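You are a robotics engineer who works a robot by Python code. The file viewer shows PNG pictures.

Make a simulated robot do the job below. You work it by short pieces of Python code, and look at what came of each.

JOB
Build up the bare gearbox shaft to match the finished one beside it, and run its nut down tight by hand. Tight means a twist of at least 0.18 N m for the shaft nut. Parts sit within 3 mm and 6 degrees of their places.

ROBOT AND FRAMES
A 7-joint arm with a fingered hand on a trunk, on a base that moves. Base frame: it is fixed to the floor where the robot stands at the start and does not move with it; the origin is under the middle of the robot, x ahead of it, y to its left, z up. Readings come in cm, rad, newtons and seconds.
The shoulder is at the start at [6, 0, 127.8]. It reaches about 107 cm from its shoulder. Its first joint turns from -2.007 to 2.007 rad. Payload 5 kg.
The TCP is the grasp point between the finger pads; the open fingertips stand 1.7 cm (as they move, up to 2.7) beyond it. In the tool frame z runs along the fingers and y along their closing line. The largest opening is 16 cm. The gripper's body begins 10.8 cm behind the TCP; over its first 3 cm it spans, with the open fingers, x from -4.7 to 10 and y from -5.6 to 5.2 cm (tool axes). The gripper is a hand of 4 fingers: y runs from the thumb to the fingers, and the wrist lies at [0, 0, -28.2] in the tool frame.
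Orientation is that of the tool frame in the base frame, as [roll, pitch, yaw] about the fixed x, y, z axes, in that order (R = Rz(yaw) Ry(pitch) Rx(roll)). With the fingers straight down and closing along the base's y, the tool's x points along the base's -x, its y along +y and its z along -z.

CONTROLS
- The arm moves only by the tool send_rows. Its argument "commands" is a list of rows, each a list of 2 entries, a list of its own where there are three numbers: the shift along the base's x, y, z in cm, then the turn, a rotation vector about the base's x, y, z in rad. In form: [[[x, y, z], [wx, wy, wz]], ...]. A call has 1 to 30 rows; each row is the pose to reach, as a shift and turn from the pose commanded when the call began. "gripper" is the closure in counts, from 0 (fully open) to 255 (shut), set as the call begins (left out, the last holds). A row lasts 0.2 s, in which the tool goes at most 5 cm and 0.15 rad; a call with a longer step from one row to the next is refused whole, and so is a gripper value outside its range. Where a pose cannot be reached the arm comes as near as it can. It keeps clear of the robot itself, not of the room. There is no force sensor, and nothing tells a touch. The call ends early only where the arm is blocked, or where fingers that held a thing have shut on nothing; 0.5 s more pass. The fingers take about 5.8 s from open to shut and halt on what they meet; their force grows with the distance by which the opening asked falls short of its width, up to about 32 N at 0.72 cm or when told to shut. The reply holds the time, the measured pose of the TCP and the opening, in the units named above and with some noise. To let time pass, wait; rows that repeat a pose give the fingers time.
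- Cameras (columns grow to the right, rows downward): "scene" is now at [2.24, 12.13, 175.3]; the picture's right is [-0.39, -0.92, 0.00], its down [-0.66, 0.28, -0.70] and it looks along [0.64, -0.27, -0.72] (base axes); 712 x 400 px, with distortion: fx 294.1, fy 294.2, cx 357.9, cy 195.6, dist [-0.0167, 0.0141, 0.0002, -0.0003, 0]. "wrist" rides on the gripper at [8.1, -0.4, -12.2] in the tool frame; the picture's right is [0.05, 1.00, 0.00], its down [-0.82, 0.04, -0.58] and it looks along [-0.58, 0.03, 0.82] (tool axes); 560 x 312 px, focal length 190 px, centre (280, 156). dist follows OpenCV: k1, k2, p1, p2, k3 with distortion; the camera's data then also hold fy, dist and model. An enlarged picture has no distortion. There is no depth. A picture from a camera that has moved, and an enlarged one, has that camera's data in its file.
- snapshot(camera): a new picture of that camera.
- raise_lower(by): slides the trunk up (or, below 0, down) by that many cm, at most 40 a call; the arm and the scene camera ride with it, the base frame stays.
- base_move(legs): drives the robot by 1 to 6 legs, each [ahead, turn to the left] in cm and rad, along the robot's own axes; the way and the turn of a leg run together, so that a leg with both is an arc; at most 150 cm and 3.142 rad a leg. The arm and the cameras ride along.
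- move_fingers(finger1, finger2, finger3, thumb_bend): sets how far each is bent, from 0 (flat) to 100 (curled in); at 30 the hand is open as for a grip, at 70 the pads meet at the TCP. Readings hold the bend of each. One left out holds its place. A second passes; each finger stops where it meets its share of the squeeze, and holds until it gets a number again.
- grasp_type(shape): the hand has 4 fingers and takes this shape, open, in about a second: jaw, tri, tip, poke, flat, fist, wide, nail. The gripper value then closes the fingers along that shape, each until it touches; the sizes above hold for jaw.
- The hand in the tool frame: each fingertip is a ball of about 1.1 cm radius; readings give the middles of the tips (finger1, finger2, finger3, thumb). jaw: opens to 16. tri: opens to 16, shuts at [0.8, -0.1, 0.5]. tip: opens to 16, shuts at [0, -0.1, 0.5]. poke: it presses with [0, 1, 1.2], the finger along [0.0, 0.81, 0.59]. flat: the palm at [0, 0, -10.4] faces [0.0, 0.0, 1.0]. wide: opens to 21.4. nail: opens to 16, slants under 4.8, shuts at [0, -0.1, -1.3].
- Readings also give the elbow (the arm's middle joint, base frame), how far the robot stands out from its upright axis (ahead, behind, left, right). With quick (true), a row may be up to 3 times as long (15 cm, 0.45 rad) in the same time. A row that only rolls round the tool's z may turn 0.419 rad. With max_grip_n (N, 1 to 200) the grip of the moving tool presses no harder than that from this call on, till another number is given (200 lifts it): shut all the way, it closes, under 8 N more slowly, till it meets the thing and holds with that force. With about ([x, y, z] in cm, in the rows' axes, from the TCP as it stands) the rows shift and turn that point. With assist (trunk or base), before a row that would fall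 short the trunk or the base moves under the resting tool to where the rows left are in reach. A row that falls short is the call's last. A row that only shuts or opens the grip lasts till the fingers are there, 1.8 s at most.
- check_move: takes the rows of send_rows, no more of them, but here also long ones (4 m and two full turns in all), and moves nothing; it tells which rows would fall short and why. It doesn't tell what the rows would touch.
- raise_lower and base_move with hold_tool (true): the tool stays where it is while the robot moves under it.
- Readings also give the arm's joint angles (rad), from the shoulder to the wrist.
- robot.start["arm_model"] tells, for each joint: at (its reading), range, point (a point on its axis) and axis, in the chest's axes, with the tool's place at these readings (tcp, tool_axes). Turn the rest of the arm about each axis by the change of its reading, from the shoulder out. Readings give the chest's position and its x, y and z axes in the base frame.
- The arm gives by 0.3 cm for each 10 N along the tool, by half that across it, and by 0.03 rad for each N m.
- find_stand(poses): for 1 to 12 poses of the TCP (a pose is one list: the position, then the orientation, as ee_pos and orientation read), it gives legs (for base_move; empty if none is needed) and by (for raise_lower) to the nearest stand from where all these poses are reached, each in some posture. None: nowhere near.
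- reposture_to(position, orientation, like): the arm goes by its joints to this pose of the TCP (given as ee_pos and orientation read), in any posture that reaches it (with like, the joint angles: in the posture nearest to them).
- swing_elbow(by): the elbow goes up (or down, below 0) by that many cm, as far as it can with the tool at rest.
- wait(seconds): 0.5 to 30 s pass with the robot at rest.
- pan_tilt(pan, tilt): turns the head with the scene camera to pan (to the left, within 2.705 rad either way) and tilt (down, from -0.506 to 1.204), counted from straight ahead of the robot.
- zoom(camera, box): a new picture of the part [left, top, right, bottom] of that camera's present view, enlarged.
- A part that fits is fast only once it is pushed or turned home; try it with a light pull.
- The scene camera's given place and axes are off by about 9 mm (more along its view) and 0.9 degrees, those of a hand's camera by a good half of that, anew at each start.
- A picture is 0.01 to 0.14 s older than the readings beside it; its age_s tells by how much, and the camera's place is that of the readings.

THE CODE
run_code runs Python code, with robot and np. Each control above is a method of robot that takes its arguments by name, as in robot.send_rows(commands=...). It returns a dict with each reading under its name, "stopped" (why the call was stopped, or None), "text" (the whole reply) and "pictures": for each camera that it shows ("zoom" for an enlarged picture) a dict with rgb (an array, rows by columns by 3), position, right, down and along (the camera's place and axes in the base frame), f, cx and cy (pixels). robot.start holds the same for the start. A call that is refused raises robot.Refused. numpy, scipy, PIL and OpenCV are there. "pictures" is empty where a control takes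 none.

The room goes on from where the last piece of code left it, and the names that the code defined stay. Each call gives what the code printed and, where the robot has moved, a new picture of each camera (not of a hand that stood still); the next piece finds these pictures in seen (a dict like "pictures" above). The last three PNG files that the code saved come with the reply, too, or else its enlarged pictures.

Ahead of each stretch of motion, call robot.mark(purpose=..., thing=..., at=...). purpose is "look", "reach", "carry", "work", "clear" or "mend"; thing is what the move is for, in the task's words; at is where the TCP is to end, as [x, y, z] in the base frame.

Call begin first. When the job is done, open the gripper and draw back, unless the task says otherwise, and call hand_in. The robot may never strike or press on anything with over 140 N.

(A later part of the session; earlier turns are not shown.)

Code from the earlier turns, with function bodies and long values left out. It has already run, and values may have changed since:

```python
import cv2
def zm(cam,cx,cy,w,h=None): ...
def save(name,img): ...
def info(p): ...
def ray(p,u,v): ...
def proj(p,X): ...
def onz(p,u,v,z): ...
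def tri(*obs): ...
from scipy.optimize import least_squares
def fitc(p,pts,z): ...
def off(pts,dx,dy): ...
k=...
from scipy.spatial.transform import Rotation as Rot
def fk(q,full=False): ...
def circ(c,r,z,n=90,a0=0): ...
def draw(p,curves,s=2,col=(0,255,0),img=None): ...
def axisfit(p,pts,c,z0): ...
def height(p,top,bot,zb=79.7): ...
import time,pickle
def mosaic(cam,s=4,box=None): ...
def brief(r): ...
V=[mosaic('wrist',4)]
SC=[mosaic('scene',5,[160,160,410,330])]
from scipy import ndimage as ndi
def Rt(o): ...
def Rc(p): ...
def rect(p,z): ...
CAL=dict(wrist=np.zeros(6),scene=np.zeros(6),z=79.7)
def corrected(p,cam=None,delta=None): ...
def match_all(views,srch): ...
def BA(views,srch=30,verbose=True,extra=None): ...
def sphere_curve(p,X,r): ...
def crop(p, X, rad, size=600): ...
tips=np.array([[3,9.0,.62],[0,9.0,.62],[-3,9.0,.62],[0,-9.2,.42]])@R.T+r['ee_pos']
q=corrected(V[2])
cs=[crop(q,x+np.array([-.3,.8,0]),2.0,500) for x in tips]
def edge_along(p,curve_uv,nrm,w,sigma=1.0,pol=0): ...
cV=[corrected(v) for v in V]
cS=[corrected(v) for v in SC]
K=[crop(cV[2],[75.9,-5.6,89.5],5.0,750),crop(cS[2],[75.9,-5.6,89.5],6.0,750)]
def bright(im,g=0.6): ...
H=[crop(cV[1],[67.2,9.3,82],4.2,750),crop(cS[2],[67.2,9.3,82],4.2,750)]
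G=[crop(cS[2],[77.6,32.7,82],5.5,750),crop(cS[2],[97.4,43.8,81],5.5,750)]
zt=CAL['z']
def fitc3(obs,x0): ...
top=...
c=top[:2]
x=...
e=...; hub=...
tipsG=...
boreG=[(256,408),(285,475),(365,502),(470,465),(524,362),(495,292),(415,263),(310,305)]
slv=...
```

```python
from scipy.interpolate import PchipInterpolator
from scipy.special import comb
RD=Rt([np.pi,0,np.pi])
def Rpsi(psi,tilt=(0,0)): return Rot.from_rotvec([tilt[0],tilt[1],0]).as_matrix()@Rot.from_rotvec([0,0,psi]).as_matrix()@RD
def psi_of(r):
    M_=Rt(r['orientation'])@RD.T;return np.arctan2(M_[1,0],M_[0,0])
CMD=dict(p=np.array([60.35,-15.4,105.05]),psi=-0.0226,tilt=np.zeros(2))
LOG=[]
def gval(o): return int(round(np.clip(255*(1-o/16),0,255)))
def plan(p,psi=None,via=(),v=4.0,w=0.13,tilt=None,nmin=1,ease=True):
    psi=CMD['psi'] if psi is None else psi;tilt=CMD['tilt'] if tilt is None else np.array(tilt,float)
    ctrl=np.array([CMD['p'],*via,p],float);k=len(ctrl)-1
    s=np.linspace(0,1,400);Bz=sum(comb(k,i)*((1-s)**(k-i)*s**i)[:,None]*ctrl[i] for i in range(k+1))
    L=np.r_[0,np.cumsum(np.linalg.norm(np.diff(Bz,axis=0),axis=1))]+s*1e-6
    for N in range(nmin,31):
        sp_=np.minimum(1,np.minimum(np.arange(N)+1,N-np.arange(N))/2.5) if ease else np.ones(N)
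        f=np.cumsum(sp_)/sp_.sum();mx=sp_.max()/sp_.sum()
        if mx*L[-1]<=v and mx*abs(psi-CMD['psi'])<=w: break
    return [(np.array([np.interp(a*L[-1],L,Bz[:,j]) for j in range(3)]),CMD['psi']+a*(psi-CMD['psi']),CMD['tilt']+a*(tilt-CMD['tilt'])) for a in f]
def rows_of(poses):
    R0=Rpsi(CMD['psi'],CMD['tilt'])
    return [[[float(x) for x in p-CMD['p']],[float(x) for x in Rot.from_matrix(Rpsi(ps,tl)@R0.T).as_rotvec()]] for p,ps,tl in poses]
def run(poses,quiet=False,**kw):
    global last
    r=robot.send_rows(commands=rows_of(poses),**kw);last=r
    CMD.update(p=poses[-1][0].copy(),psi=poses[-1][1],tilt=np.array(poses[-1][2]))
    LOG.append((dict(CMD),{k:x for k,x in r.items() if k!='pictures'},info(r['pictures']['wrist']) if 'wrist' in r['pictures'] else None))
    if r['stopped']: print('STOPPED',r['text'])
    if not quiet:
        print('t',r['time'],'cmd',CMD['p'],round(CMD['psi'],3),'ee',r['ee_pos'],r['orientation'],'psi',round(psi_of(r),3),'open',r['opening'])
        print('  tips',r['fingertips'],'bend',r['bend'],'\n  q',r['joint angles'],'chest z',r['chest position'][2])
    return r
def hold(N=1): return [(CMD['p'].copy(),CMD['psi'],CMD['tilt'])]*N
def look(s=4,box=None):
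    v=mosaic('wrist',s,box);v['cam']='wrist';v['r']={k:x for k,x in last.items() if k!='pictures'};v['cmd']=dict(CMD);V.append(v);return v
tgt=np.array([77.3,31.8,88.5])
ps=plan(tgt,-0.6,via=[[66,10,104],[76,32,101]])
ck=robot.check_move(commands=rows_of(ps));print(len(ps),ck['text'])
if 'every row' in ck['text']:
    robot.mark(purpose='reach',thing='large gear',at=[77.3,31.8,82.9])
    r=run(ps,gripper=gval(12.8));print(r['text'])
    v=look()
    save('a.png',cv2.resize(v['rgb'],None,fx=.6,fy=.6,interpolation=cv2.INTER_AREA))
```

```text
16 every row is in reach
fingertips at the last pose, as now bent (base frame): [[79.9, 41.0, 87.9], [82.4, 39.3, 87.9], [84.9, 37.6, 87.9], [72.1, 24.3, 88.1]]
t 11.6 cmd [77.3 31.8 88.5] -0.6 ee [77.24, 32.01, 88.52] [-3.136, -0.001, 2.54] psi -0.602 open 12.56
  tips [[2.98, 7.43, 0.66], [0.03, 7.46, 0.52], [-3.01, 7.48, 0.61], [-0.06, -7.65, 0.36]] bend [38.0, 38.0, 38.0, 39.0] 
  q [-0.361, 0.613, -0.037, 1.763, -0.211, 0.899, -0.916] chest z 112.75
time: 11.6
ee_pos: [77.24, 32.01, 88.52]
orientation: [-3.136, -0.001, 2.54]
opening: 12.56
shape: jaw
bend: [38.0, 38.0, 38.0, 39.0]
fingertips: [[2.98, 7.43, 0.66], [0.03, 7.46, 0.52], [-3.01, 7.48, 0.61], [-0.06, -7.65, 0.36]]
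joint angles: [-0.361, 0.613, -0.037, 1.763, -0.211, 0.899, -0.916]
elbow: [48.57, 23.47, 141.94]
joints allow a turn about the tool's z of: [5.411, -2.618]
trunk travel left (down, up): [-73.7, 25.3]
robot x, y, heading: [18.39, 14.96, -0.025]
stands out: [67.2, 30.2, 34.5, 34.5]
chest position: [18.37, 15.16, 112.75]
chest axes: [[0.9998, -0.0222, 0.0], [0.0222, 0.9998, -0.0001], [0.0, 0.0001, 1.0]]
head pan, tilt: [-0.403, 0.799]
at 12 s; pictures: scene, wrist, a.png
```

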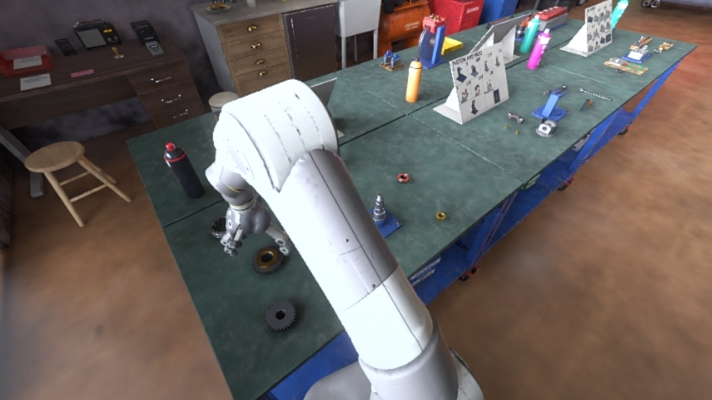

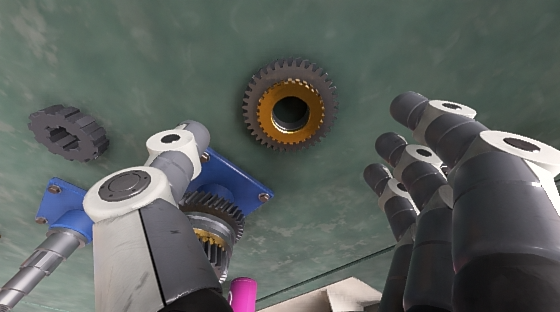

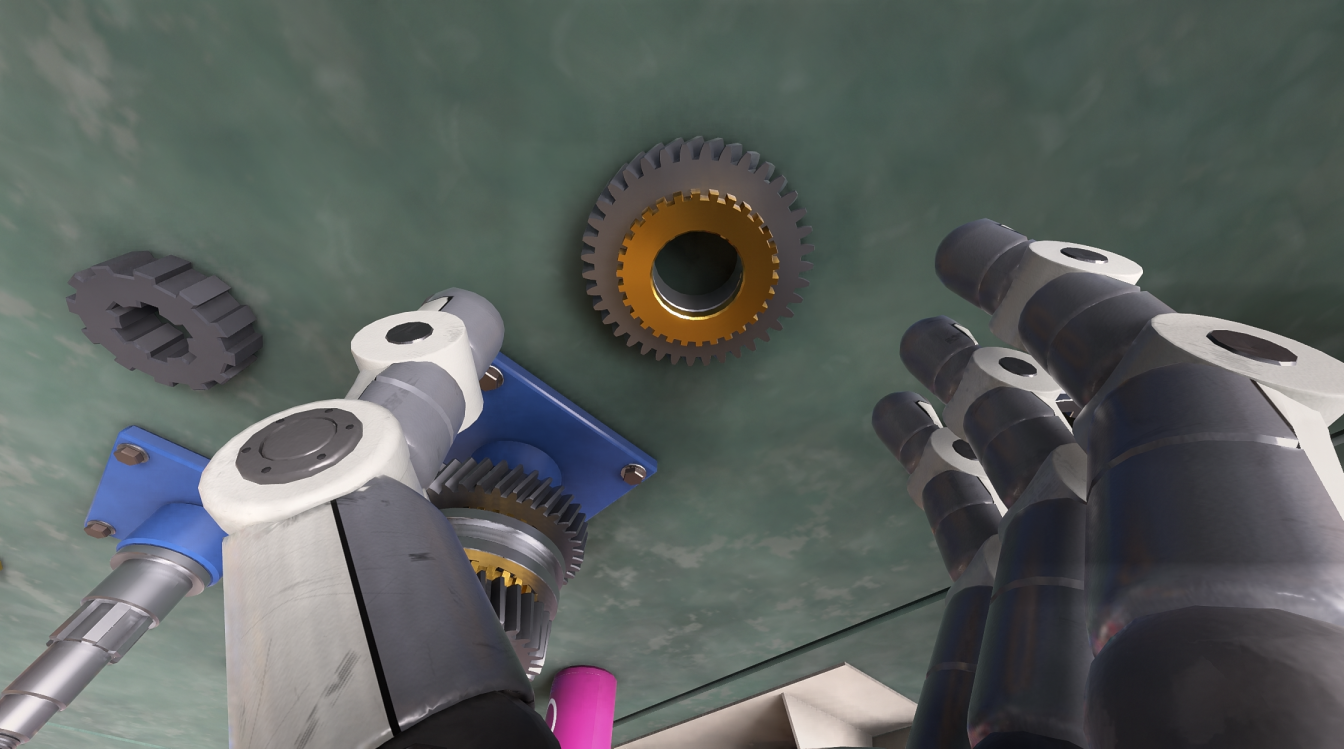

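```python
for v in V:
    R=Rt(v['r']['orientation']);print(R.T@(v['position']-v['r']['ee_pos']),Rot.from_matrix(R.T@Rc(v)).as_rotvec(),v['age_s'])
print(LOG[-1][2]['position'],V[-1]['position'],seen['wrist']['position'])
s_=mosaic('scene',5,[190,160,460,350]);s_['cam']='scene';SC.append(s_)
BA(V+SC,24,False);BA(V+SC,6)
q=corrected(V[-1]);zt=CAL['z']
def fit_circle(p,c0,r0,z,w=10,pol=0,arc=(0,360),iters=3,fixr=False,N=120):
    x=np.array([c0[0],c0[1],r0],float)
    for it in range(iters):
        a=np.radians(np.linspace(arc[0],arc[1],N));e=np.c_[np.cos(a),np.sin(a),0*a]
        P=np.r_[x[:2],z]+x[2]*e;uv=proj(p,P);nn=proj(p,P+.01*e)-uv;nn/=np.linalg.norm(nn,axis=1)[:,None]
        pts,st=edge_along(p,uv,nn,w if it==0 else max(w/2**it,3),pol=pol)
        Q=np.array([onz(p,*u,z)[:2] for u in pts])
        s=least_squares(lambda y:np.linalg.norm(Q-y[:2],axis=1)-(r0 if fixr else y[2]),x,loss='cauchy',f_scale=.02);x=s.x
    return x,np.median(np.abs(s.fun))
k=crop(q,[77.1,32.3,zt+2],6,900)
x,e=fit_circle(k,onz(q,697/.6,275/.6,zt+2.3),2.03,zt+2.3,w=14);print(x,e)
save('a.png',draw(k,[circ(x,x[2],zt+2.3),circ(x,4.96,zt+1.6),circ(x,4.96,zt),circ(x,1.95,zt)],s=1))
r=V[-1]['r'];tips=np.array(r['fingertips'])@Rt(r['orientation']).T+r['ee_pos']
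k2=crop(corrected(SC[-1]),[77.2,32,86],13,900)
save('b.png',draw(k2,[sphere_curve(k2,x_,1.1) for x_ in tips],s=1))
```

```text
[  8.04   -0.711 -12.37 ] [-0.491 -0.467  1.467] 0.026
[  8.01   -0.524 -12.28 ] [-0.49  -0.467  1.469] 0.027
[  7.929  -0.562 -12.3  ] [-0.49  -0.468  1.466] 0.022
[  8.09   -0.617 -12.259] [-0.493 -0.467  1.466] 0.027
Traceback (most recent call last):
  File "code22", line 4, in <module>
    print(LOG[-1][2]['position'],V[-1]['position'],seen['wrist']['position'])
          ~~~~~~~~~~^^^^^^^^^^^^
TypeError: 'NoneType' object is not subscriptable
at 12 s; pictures: none, as the robot has not moved
```

```python
print(V[-1]['position'],seen['wrist']['position'])
s_=mosaic('scene',5,[190,160,460,350]);s_['cam']='scene';SC.append(s_)
BA(V+SC,24,False);BA(V+SC,6)
q=corrected(V[-1]);zt=CAL['z']
def fit_circle(p,c0,r0,z,w=10,pol=0,arc=(0,360),iters=3,fixr=False,N=120):
    x=np.array([c0[0],c0[1],r0],float)
    for it in range(iters):
        a=np.radians(np.linspace(arc[0],arc[1],N));e=np.c_[np.cos(a),np.sin(a),0*a]
        P=np.r_[x[:2],z]+x[2]*e;uv=proj(p,P);nn=proj(p,P+.01*e)-uv;nn/=np.linalg.norm(nn,axis=1)[:,None]
        pts,st=edge_along(p,uv,nn,w if it==0 else max(w/2**it,3),pol=pol)
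        Q=np.array([onz(p,*u,z)[:2] for u in pts])
        s=least_squares(lambda y:np.linalg.norm(Q-y[:2],axis=1)-(r0 if fixr else y[2]),x,loss='cauchy',f_scale=.02);x=s.x
    return x,np.median(np.abs(s.fun))
k=crop(q,[77.1,32.3,zt+2],6,900)
x,e=fit_circle(k,onz(q,697/.6,275/.6,zt+2.3),2.03,zt+2.3,w=14);print(x,e)
save('a.png',draw(k,[circ(x,x[2],zt+2.3),circ(x,4.96,zt+1.6),circ(x,4.96,zt),circ(x,1.95,zt)],s=1))
r=V[-1]['r'];tips=np.array(r['fingertips'])@Rt(r['orientation']).T+r['ee_pos']
k2=crop(corrected(SC[-1]),[77.2,32,86],13,900)
save('b.png',draw(k2,[sphere_curve(k2,x_,1.1) for x_ in tips],s=1))
```

```text
[ 70.27  36.13 100.79] [ 70.27  36.13 100.79]
wrist [-0.483  0.347  0.688] [ 0.071 -2.596 -0.965] sd [0.189 0.215 0.289] [0.51  1.148 1.542]
scene [-0.09  -0.331 -0.357] [-1.189  6.322  6.393]
z 80.0630488577076 0.31112001515913384
wrist 349 0.004 [0.023 0.081 0.009] [-0.012  0.369 -0.231]
wrist 419 0.004 [ 0.021 -0.037  0.029] [-0.024 -1.523  0.763]
wrist 310 0.004 [-0.006 -0.018  0.019] [0.68  0.678 0.031]
wrist 119 0.006 [-0.041 -0.026 -0.062] [-0.352  0.792 -0.589]
scene 499 0.004 [-0.019  0.014 -0.004] [-0.102 -0.226  0.043]
scene 365 0.003 [ 0.019 -0.035  0.024] [ 0.3    0.115 -0.126]
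scene 344 0.003 [-0.013 -0.009 -0.002] [ 0.097 -0.189 -0.062]
scene 229 0.005 [0.027 0.032 0.012] [-0.304  0.175 -0.18 ]
wrist [-0.481  0.338  0.68 ] [ 0.131 -2.609 -0.807] sd [0.189 0.215 0.289] [0.509 1.147 1.542]
scene [-0.096 -0.335 -0.369] [-1.318  6.436  6.524]
z 80.0613940370343 0.31111999888042485
[77.596 32.106  1.91 ] 0.0050294623250801695
at 12 s; pictures: a.png, b.png
```

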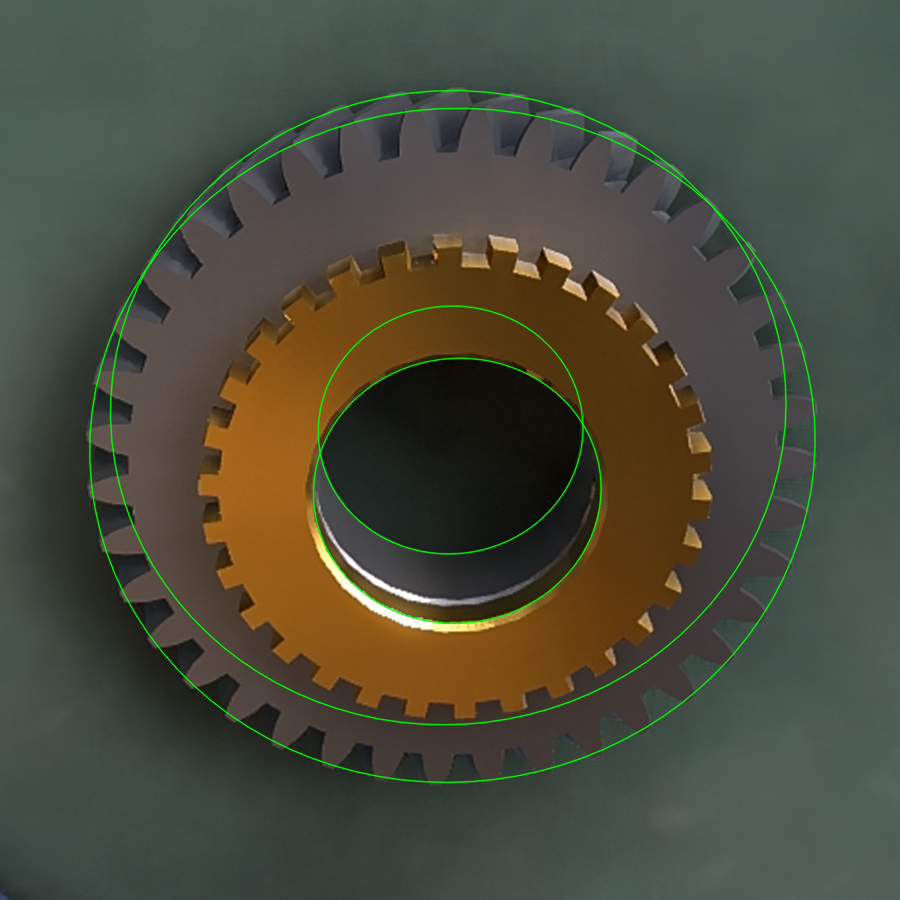

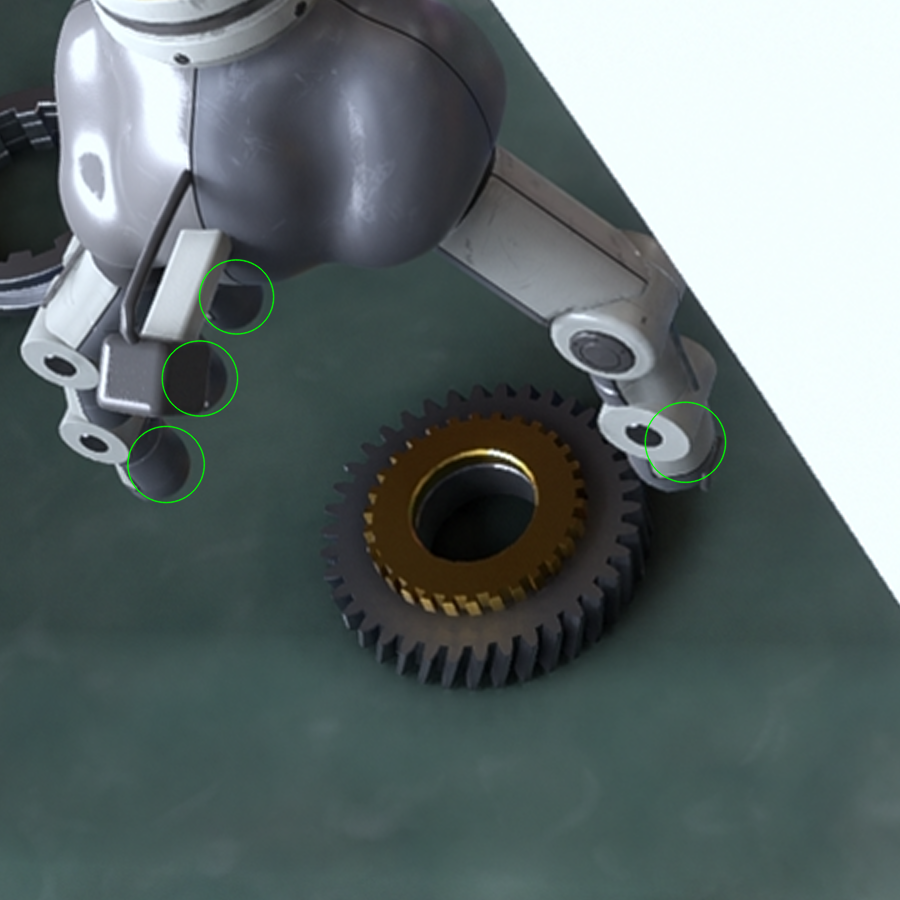

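```python
run(plan([77.5,31.7,81.82],v=2.0))
v=look(4,[200,40,420,230])
run(hold(1),gripper=255,max_grip_n=26)
v=look(4,[160,30,440,240])
save('a.png',v['rgb'])
```

```text
t 12.8 cmd [77.5  31.7  81.82] -0.6 ee [77.53, 31.83, 81.73] [-3.138, 0.001, 2.542] psi -0.6 open 12.56
  tips [[2.97, 7.44, 0.62], [0.03, 7.46, 0.52], [-2.97, 7.49, 0.65], [-0.06, -7.65, 0.36]] bend [38.0, 38.0, 38.0, 39.0] 
  q [-0.347, 0.735, -0.024, 1.759, -0.173, 0.756, -0.878] chest z 112.75
t 18.3 cmd [77.5  31.7  81.82] -0.6 ee [77.43, 31.87, 81.96] [-3.136, 0.001, 2.542] psi -0.6 open 3.7
  tips [[2.99, 0.57, 0.58], [0.01, 4.56, 0.5], [-2.97, 7.49, 0.65], [0.09, -1.94, 0.38]] bend [71.0, 52.0, 38.0, 67.0] 
  q [-0.347, 0.731, -0.024, 1.759, -0.176, 0.759, -0.878] chest z 112.75
at 18 s; pictures: scene, wrist, a.png
```

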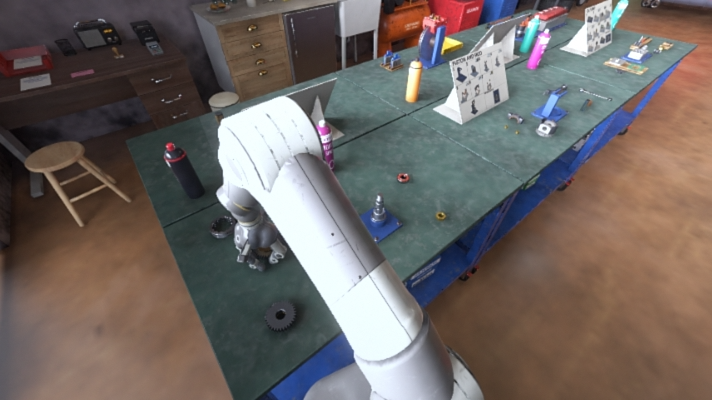

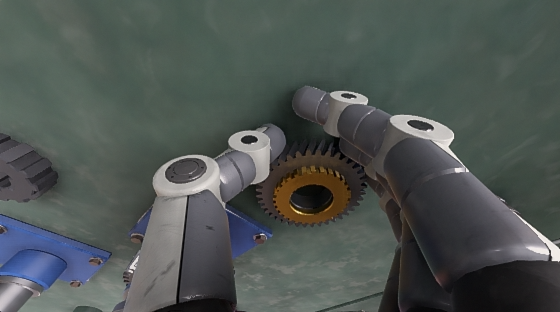

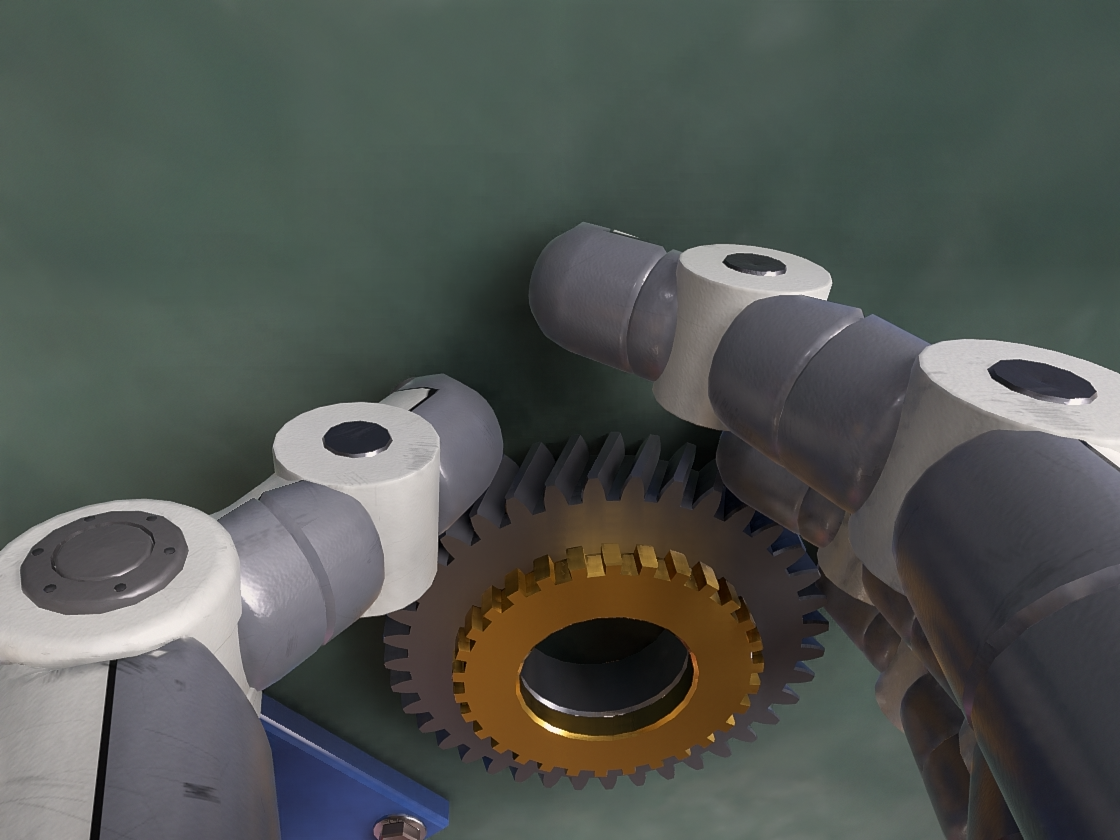

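```python
print(last['text'])
V.pop();v=look()
BA(V+SC,16,False);BA(V+SC,6)
zt=CAL['z']
def tcp_vis(v):
    q=corrected(v);R=Rot.from_rotvec(v.get('delta',np.zeros(6))[3:]).as_matrix()@Rc(v)@RM.T
    return v['position']+v.get('delta',np.zeros(6))[:3]-R@OFF,R
RM=Rot.from_matrix([Rt(v['r']['orientation']).T@Rc(v) for v in V]).mean().as_matrix()
offs=np.array([Rt(v['r']['orientation']).T@(v['position']-v['r']['ee_pos']) for v in V]);print(offs);OFF=offs.mean(0)
for v in V[3:]: print(tcp_vis(v)[0],Rot.from_matrix(tcp_vis(v)[1]).as_euler('xyz'),v['cmd']['p'])
q=corrected(V[-1])
g=onz(q,312*4,199.5*4,zt+2.2)
k=crop(q,g,6,800)
x,e=fit_circle(k,g,1.95,zt+2.2,w=14);print(x,e)
save('a.png',draw(k,[circ(x,x[2],zt+2.2),circ(x,4.96,zt+1.6),circ(x,4.96,zt),circ(x,1.95,zt)],s=1))
ims=[]
for v in V[-2:]:
    q=corrected(v);P,R=tcp_vis(v);tips=np.array(v['r']['fingertips'])@R.T+P
    k2=crop(q,P+R@[0,3 if v is V[-2] else 0,0],7,750);ims.append(draw(k2,[sphere_curve(k2,x_,1.1) for x_ in tips],s=1))
save('b.png',bright(np.hstack(ims)))
```

```text
time: 18.3
ee_pos: [77.43, 31.87, 81.96]
orientation: [-3.136, 0.001, 2.542]
opening: 3.7
shape: jaw
bend: [71.0, 52.0, 38.0, 67.0]
fingertips: [[2.99, 0.57, 0.58], [0.01, 4.56, 0.5], [-2.97, 7.49, 0.65], [0.09, -1.94, 0.38]]
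joint angles: [-0.347, 0.731, -0.024, 1.759, -0.176, 0.759, -0.878]
elbow: [51.88, 24.22, 139.0]
joints allow a turn about the tool's z of: [5.236, -2.618]
trunk travel left (down, up): [-73.7, 25.3]
robot x, y, heading: [18.39, 14.96, -0.025]
stands out: [67.4, 30.2, 34.5, 34.5]
chest position: [18.35, 15.16, 112.75]
chest axes: [[0.9998, -0.0222, 0.0002], [0.0222, 0.9998, 0.0], [-0.0002, 0.0, 1.0]]
head pan, tilt: [-0.403, 0.799]
wrist [-0.546  0.357  0.707] [ 0.147 -2.736 -0.354] sd [0.186 0.208 0.28 ] [0.454 1.109 1.504]
scene [-0.082 -0.372 -0.336] [-1.273  6.734  6.73 ]
z 80.02965715520034 0.3093248945380367
wrist 346 0.004 [0.014 0.083 0.009] [-0.257  0.322 -0.17 ]
wrist 420 0.004 [ 0.028 -0.038  0.03 ] [-0.26  -1.565  0.838]
wrist 311 0.004 [ 0.002 -0.019  0.014] [0.436 0.65  0.1  ]
wrist 121 0.005 [ 0.035 -0.015 -0.075] [-0.534  0.876 -0.5  ]
wrist 0 None [ 0. -0.  0.] [-0.  0.  0.]
wrist 88 0.006 [-0.082 -0.011  0.017] [ 0.86  -0.394 -0.31 ]
scene 493 0.004 [-0.029  0.014  0.001] [-0.096 -0.213  0.041]
scene 366 0.003 [ 0.024 -0.035  0.026] [ 0.287  0.113 -0.134]
scene 346 0.003 [-0.008 -0.009 -0.004] [ 0.088 -0.184 -0.066]
scene 230 0.005 [0.03  0.029 0.009] [-0.289  0.153 -0.183]
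wrist [-0.543  0.347  0.697] [ 0.155 -2.745 -0.206] sd [0.186 0.208 0.28 ] [0.454 1.109 1.503]
scene [-0.083 -0.37  -0.349] [-1.33   6.773  6.883]
z 80.03235592508855 0.30932694827539825
[[  8.04   -0.711 -12.37 ]
 [  8.01   -0.524 -12.28 ]
 [  7.929  -0.562 -12.3  ]
 [  8.09   -0.617 -12.259]
 [  8.036  -0.603 -12.176]
 [  8.     -0.591 -12.185]]
[77.215 32.02  88.448] [-3.136 -0.     2.54 ] [77.3 31.8 88.5]
[77.533 31.853 81.651] [-3.14   0.002  2.542] [77.5  31.7  81.82]
[77.362 31.862 81.895] [-3.136  0.     2.542] [77.5  31.7  81.82]
[83.24  30.653  1.931] 0.006901623465452422
at 18 s; pictures: a.png, b.png
```

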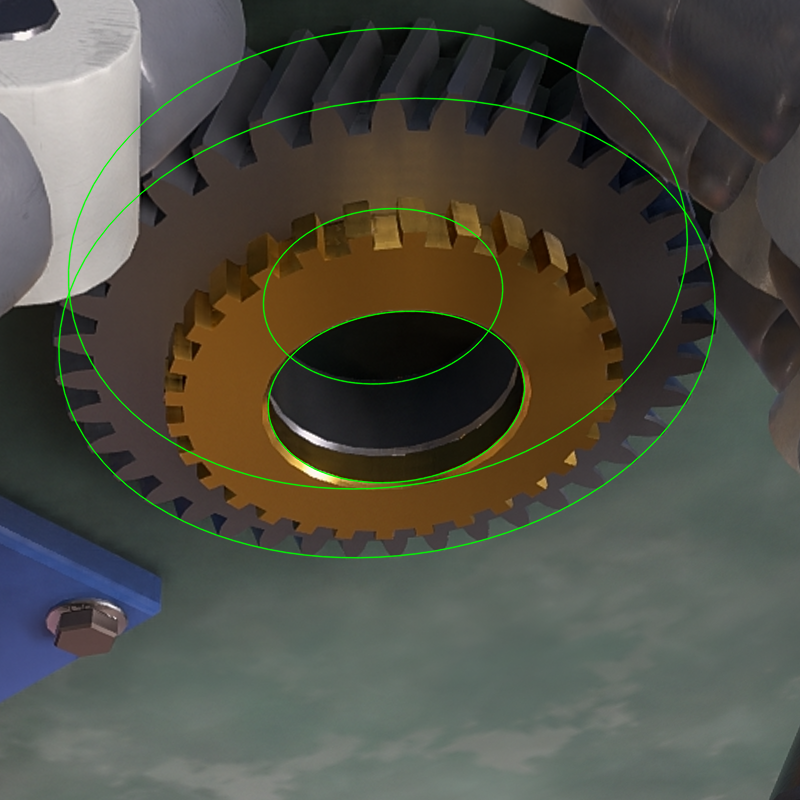

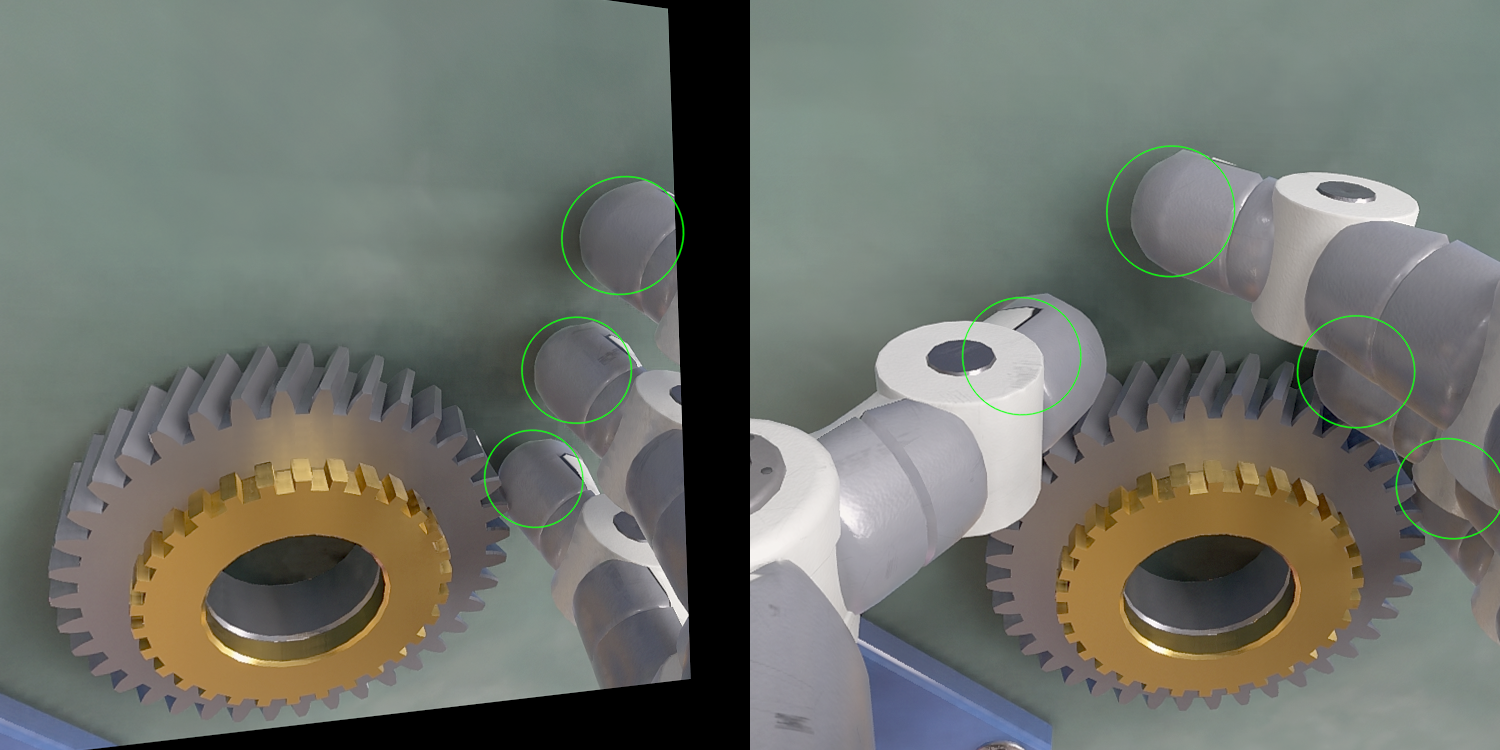

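```python
robot.mark(purpose='mend',thing='large gear',at=[83.1,30.3,81.9])
r=run(plan(CMD['p']+[0,0,.35]),gripper=gval(13.6))
```

```text
t 19.0 cmd [77.5  31.7  82.17] -0.6 ee [77.54, 31.84, 82.1] [-3.14, 0.001, 2.545] psi -0.597 open 9.55
  tips [[3.01, 6.0, 0.84], [-0.02, 6.08, 0.66], [-3.0, 4.76, 0.6], [-0.06, -6.82, 0.32]] bend [45.0, 45.0, 52.0, 46.0] 
  q [-0.346, 0.728, -0.023, 1.763, -0.175, 0.759, -0.881] chest z 112.74
at 19 s; pictures: scene, wrist
```

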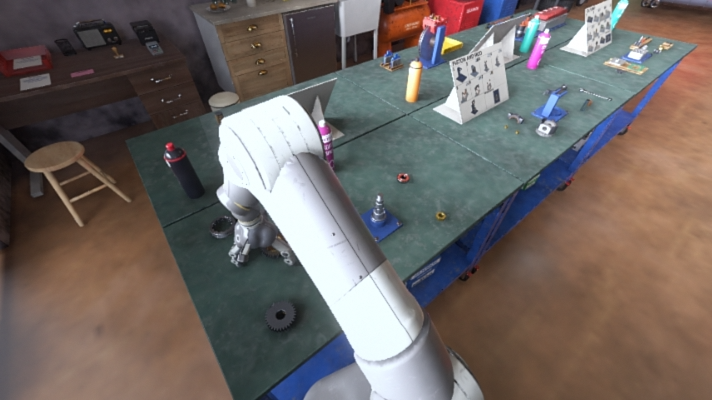

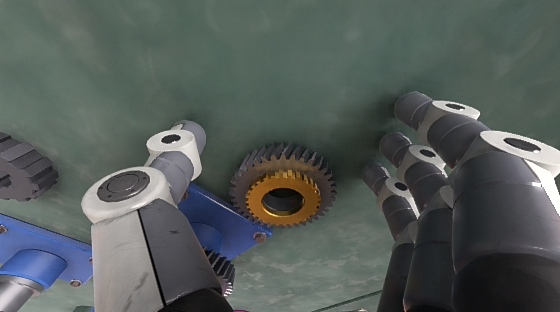

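```python
v=look()
EX=lambda mw,z:[(mw[0]+0.9)/0.08]
BA(V+SC,10,False,EX);zt=CAL['z']
q=corrected(v)
g=onz(q,283*4,202*4,zt+2.2)
k=crop(q,g,6,800)
x,e=fit_circle(k,g,1.95,zt+2.2,w=14);print(x,e);g1=x[:2]
print('plate corner',onz(q,273*4,236*4,zt+1.0),'edge pt',onz(q,190*4,184*4,zt+1))
cs=corrected(SC[2]);print('ref',onz(cs,579,209,zt+14.62),'shaft',onz(cs,951,174,zt+14.62))
print(tcp_vis(v)[0],CMD)
save('a.png',bright(draw(k,[circ(x,x[2],zt+2.2),circ(x,4.96,zt+1.6),circ(x,4.96,zt),circ(x,1.95,zt)],s=1)))
```

```text
wrist [-0.845  0.313  0.651] [ 0.135 -1.124 -2.072] sd [0.073 0.205 0.276] [0.415 0.711 0.918]
scene [ 0.312 -0.373 -0.38 ] [-1.278  5.008  5.043]
z 80.0205533511801 0.3088316985602396
[82.279 27.991  1.932] 0.0065137391609626505
plate corner [87.937 23.238 81.021] edge pt [76.751 21.166 81.021]
ref [83.255 15.731 94.641] shaft [76.311 -6.414 94.641]
[77.426 31.864 82.051] {'p': array([77.5 , 31.7 , 82.17]), 'psi': np.float64(-0.6), 'tilt': array([0., 0.])}
at 19 s; pictures: a.png
```

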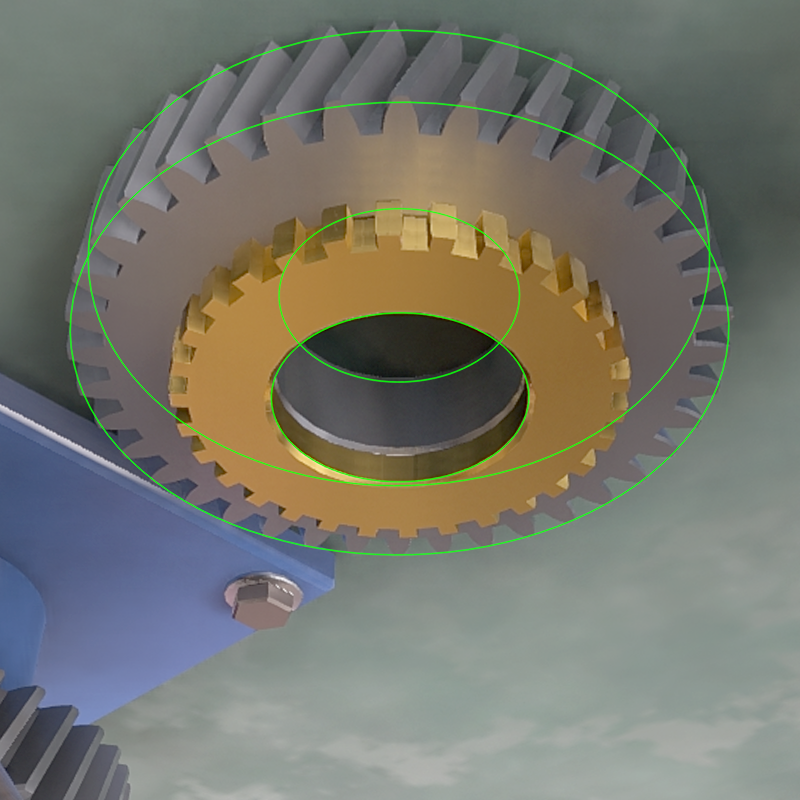

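```python
CMD['p']=CMD['p']+[-.06,.16,-.08]
robot.mark(purpose='mend',thing='large gear',at=[82.25,28.0,81.85])
run(plan([82.25,28.02,81.85],-1.25,via=[[82,28.2,82.3]],v=2.0),gripper=gval(12.6))
v=look();q=corrected(v)
k=crop(q,[*g1,zt+2.2],9,900)
x,e=fit_circle(k,g1,1.95,zt+2.2,w=14);print(x,e,tcp_vis(v)[0])
P,R=tcp_vis(v);tips=np.array(v['r']['fingertips'])@R.T+P
save('a.png',bright(draw(k,[circ(x,x[2],zt+2.2),circ(x,4.96,zt+1.6)]+[sphere_curve(k,x_,1.1) for x_ in tips],s=1)))
```

```text
t 21.4 cmd [82.25 28.02 81.85] -1.25 ee [82.36, 27.95, 81.93] [3.14, 0.001, 1.89] psi -1.252 open 12.45
  tips [[2.96, 7.38, 0.67], [-0.01, 7.35, 0.74], [-3.05, 7.34, 0.52], [0.08, -7.6, 0.37]] bend [38.0, 39.0, 39.0, 39.0] 
  q [-0.367, 0.805, -0.173, 1.627, -0.033, 0.843, -0.457] chest z 112.75
[82.387 27.918  1.95 ] 0.011053351197797823 [82.486 27.981 81.879]
at 21 s; pictures: scene, wrist, a.png
```

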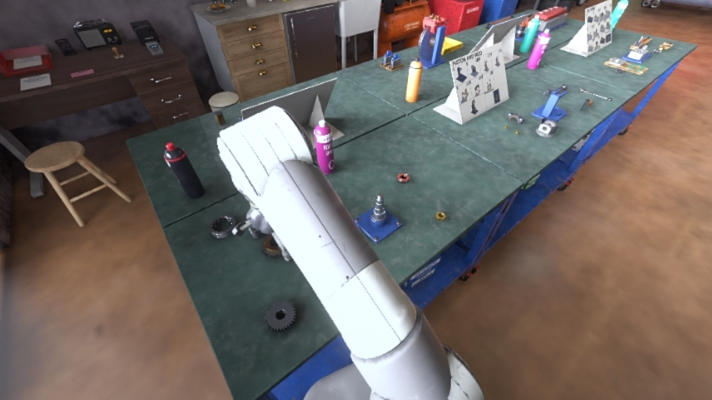

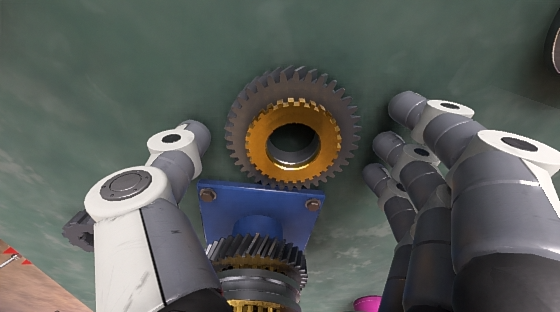

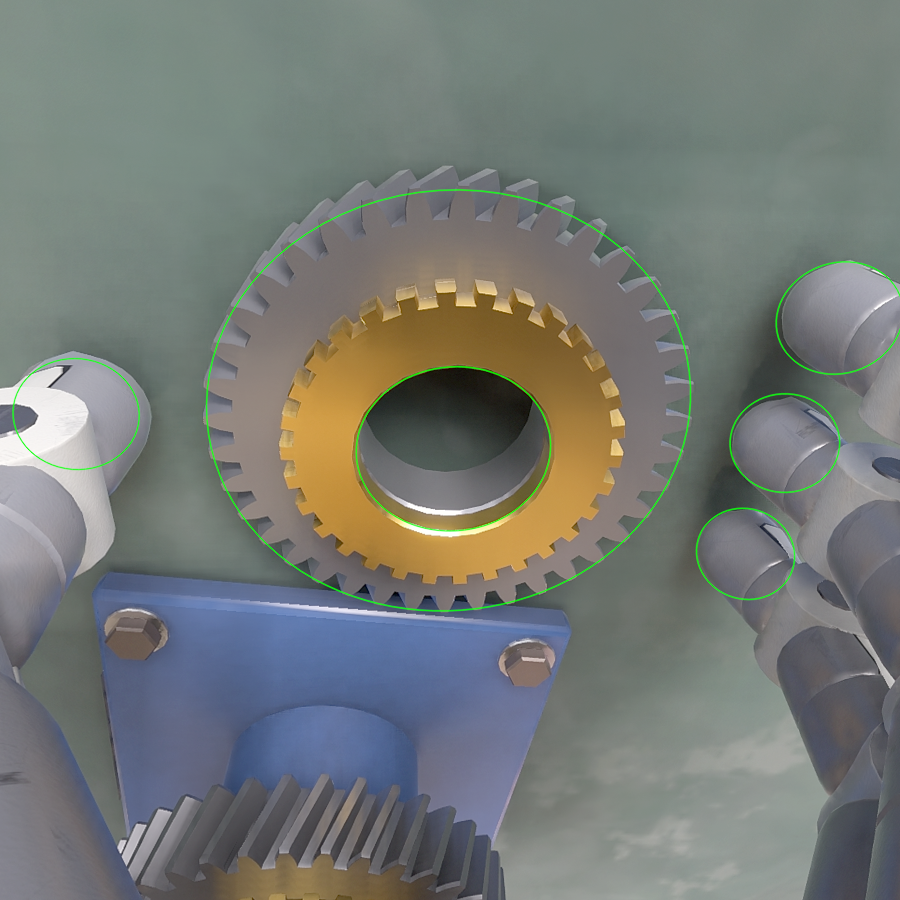

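```python
robot.mark(purpose='reach',thing='large gear',at=[82.25,28.0,81.85])
run(hold(1),gripper=255,max_grip_n=26)
v=look();q=corrected(v)
k=crop(q,[*g1,zt+2.2],9,900)
x,e=fit_circle(k,g1,1.95,zt+2.2,w=14);print(x,e,tcp_vis(v)[0])
P,R=tcp_vis(v);tips=np.array(v['r']['fingertips'])@R.T+P
save('a.png',bright(draw(k,[circ(x,x[2],zt+2.2),circ(x,4.96,zt+1.6)]+[sphere_curve(k,x_,1.1) for x_ in tips],s=1)))
```

```text
t 24.1 cmd [82.25 28.02 81.85] -1.25 ee [82.32, 27.93, 81.9] [3.139, 0.004, 1.891] psi -1.251 open 8.61
  tips [[2.97, 4.89, 0.56], [-0.08, 5.61, 0.49], [-3.0, 4.71, 0.67], [-0.02, -5.91, 0.44]] bend [51.0, 47.0, 52.0, 47.0] 
  q [-0.367, 0.803, -0.173, 1.63, -0.033, 0.84, -0.457] chest z 112.75
[82.366 27.898  1.965] 0.009080704251019256 [82.395 27.978 81.934]
at 24 s; pictures: scene, wrist, a.png
```

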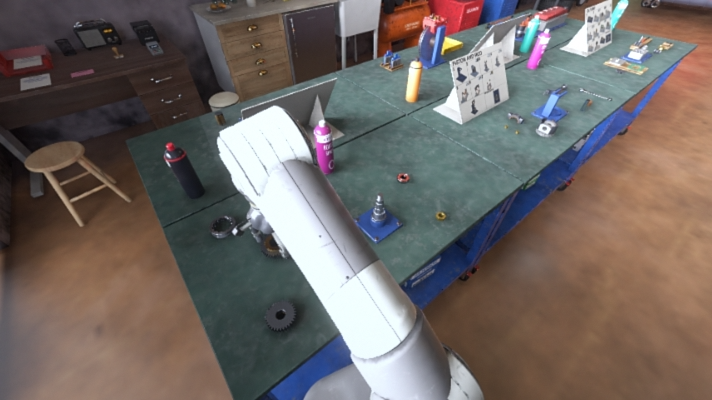

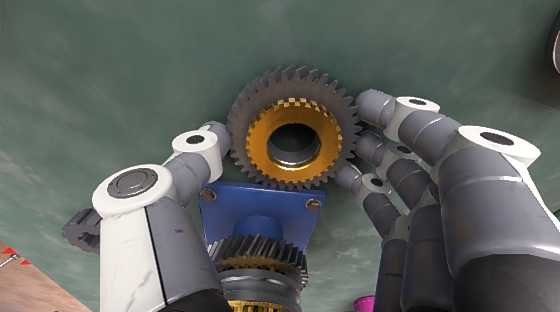

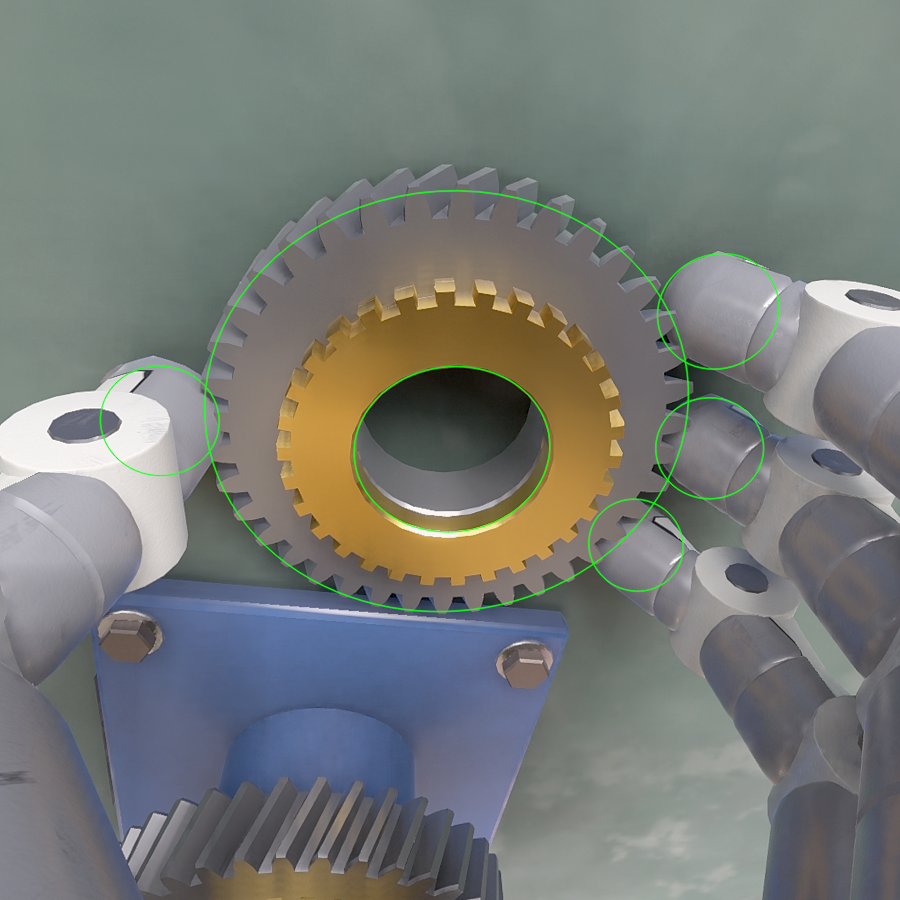

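```python
VG=V[-1]
robot.mark(purpose='carry',thing='large gear',at=[76.3,-6.4,86.5])
run(plan([81.6,28.4,85.0],via=[[82.25,28.02,83.5]],v=1.2))
v=look()
box=(slice(220,820),slice(800,1600))
save('a.png',bright(np.hstack([VG['rgb'][box],v['rgb'][box]])))
```

```text
t 25.3 cmd [81.6 28.4 85. ] -1.25 ee [81.69, 28.22, 85.06] [3.139, 0.004, 1.891] psi -1.251 open 8.61
  tips [[2.97, 4.89, 0.56], [-0.08, 5.61, 0.49], [-3.0, 4.71, 0.67], [-0.02, -5.91, 0.44]] bend [51.0, 47.0, 52.0, 47.0] 
  q [-0.382, 0.737, -0.182, 1.653, -0.059, 0.89, -0.457] chest z 112.81
at 25 s; pictures: scene, wrist, a.png
```

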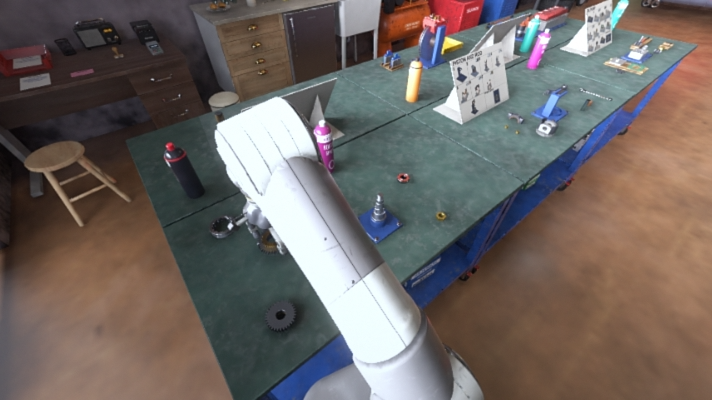

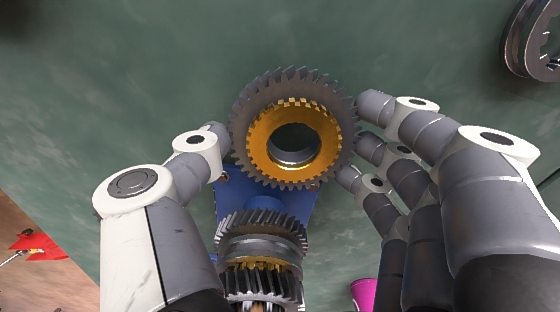

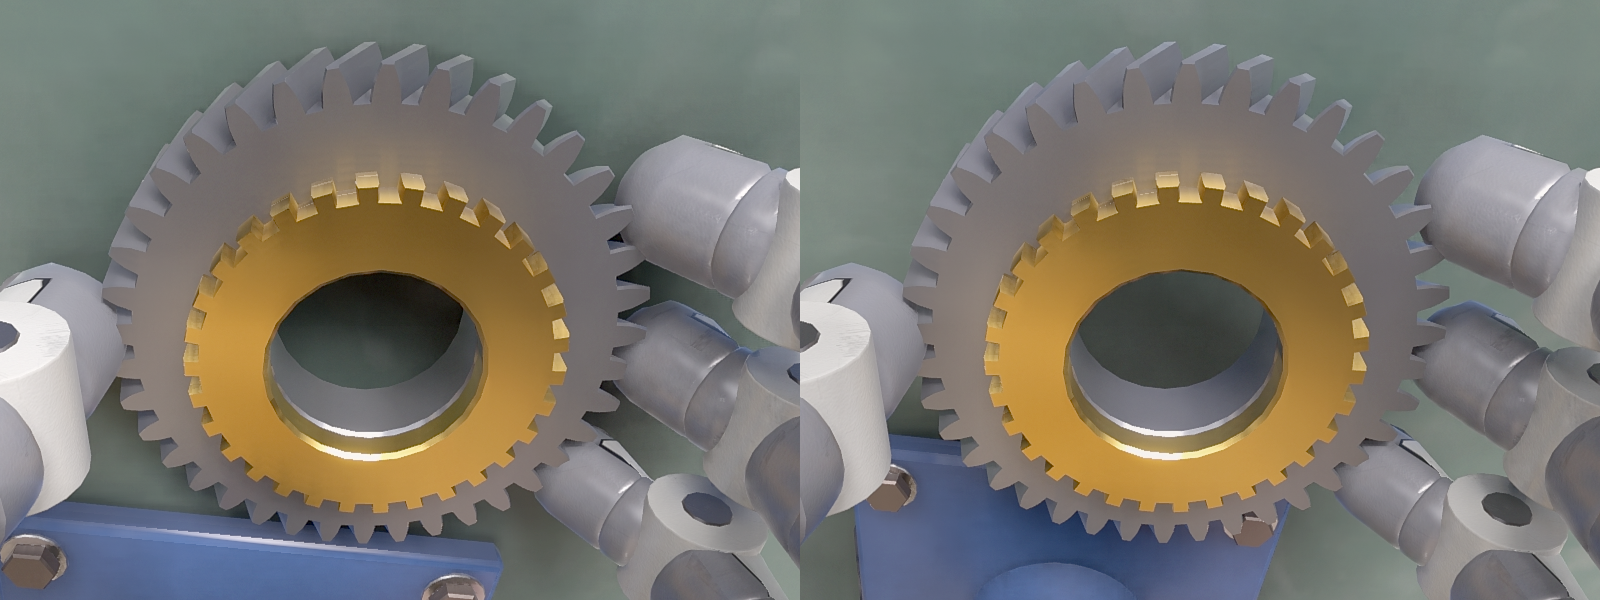

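```python
t0=time.time();BA(V+SC,10,True,EX);zt=CAL['z'];print(time.time()-t0)
def recrop(k,old,new):
    # carry a crop made from camera 'old' over to the recalibrated camera 'new'
    D=Rc(new)@Rc(old).T;q=dict(k);q.update(position=new['position'],right=D@k['right'],down=D@k['down'],along=D@k['along']);return q
def shaft_now():
    K0=recrop(K[0],cV[2],corrected(V[2]));K1=recrop(K[1],cS[2],corrected(SC[2]))
    return fitc3([(K0,[(383,675),(400,703),(440,709),(490,690),(514,650),(495,620),(460,614),(410,632)]),(K1,off([(1104,140),(1120,166),(1157,176),(1193,165),(1207,139),(1190,112),(1155,104),(1120,114)],-750,0))],[76,-6,95,.9])[0]
top=shaft_now();print(top)
REF=onz(corrected(SC[2]),579,209,zt+14.62)
def clear_of(poses,c,rad,below):
    # smallest gap between a disc (radius rad, 'below' under the TCP) and the finished stack
    best=99
    prev=CMD['p']
    for p,_,_ in poses:
        for a in (.33,.66,1):
            x=prev+(p-prev)*a;d=np.linalg.norm(x[:2]-c[:2])
            for r_,h in ((5,6.3),(4.3,11.4),(2.5,12.8),(1.7,14.7)):
                best=min(best,np.hypot(max(d-rad-r_,0),max(x[2]-below-zt-h,0)))
        prev=p
    return best
ps=plan([top[0],top[1],97.3],via=[[77,32,106],[73,10,101],[top[0],top[1],103]],v=3.5)
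print(len(ps),clear_of(ps,REF,5.2,1.9));print(np.array([p for p,_,_ in ps])[-6:])
ck=robot.check_move(commands=rows_of(ps));print(ck['text'])
if 'every row' in ck['text'] and clear_of(ps,REF,5.2,1.9)>2:
    run(ps);v=look()
    save('a.png',bright(v['rgb'][150:950,600:1800]))
```

```text
wrist 336 0.004 [ 0.024  0.053 -0.001] [-0.338  0.48   0.013]
wrist 413 0.004 [ 0.    -0.025  0.016] [-0.364 -1.433  1.034]
wrist 303 0.004 [-0.024 -0.009  0.006] [0.388 0.803 0.277]
wrist 115 0.005 [ 0.092 -0.026 -0.082] [-0.456  0.914 -0.224]
wrist 0 None [ 0.  0. -0.] [-0.  0.  0.]
wrist 87 0.005 [-0.031 -0.03   0.02 ] [ 1.098 -0.298  0.165]
wrist 76 0.005 [ 0.029 -0.029  0.09 ] [ 1.266 -0.728 -0.632]
wrist 41 0.005 [-0.061  0.05   0.001] [-0.046  0.344 -0.651]
wrist 37 0.004 [-0.011  0.039 -0.09 ] [-1.102  0.257  0.326]
wrist 58 0.005 [-0.02  -0.016  0.036] [-0.068  0.474 -0.281]
scene 500 0.004 [ 0.002 -0.023 -0.001] [-0.102 -0.184  0.03 ]
scene 365 0.003 [ 0.011 -0.036  0.021] [ 0.301  0.098 -0.096]
scene 346 0.004 [-0.018 -0.009  0.001] [ 0.062 -0.167 -0.04 ]
scene 223 0.005 [0.012 0.025 0.012] [-0.275  0.099 -0.124]
wrist [-0.951  0.387  0.725] [-0.028 -1.347 -2.304] sd [0.055 0.182 0.257] [0.339 0.659 0.87 ]
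scene [ 0.401 -0.443 -0.209] [-1.167  4.937  4.862]
z 80.04426702400933 0.3084173721206718
7.029456853866577
[76.436 -6.627 94.676  0.796]
16 2.7947261439904
[[ 75.467   5.86  101.567]
 [ 75.539   2.501 101.351]
 [ 75.731  -0.831 100.909]
 [ 76.049  -4.068 100.057]
 [ 76.364  -6.243  98.567]
 [ 76.436  -6.627  97.3  ]]
every row is in reach
fingertips at the last pose, as now bent (base frame): [[80.2, -2.3, 96.8], [81.8, -4.9, 96.8], [81.9, -8.1, 96.8], [70.9, -8.6, 97.0]]
t 29.0 cmd [76.436 -6.627 97.3  ] -1.25 ee [76.5, -6.71, 97.28] [3.139, -0.001, 1.892] psi -1.25 open 8.6
  tips [[2.97, 4.89, 0.56], [-0.08, 5.61, 0.49], [-3.0, 4.71, 0.67], [-0.02, -5.91, 0.44]] bend [51.0, 47.0, 52.0, 47.0] 
  q [0.113, 0.52, -0.342, 1.682, -0.103, 1.14, -1.185] chest z 112.77
at 29 s; pictures: scene, wrist, a.png
```

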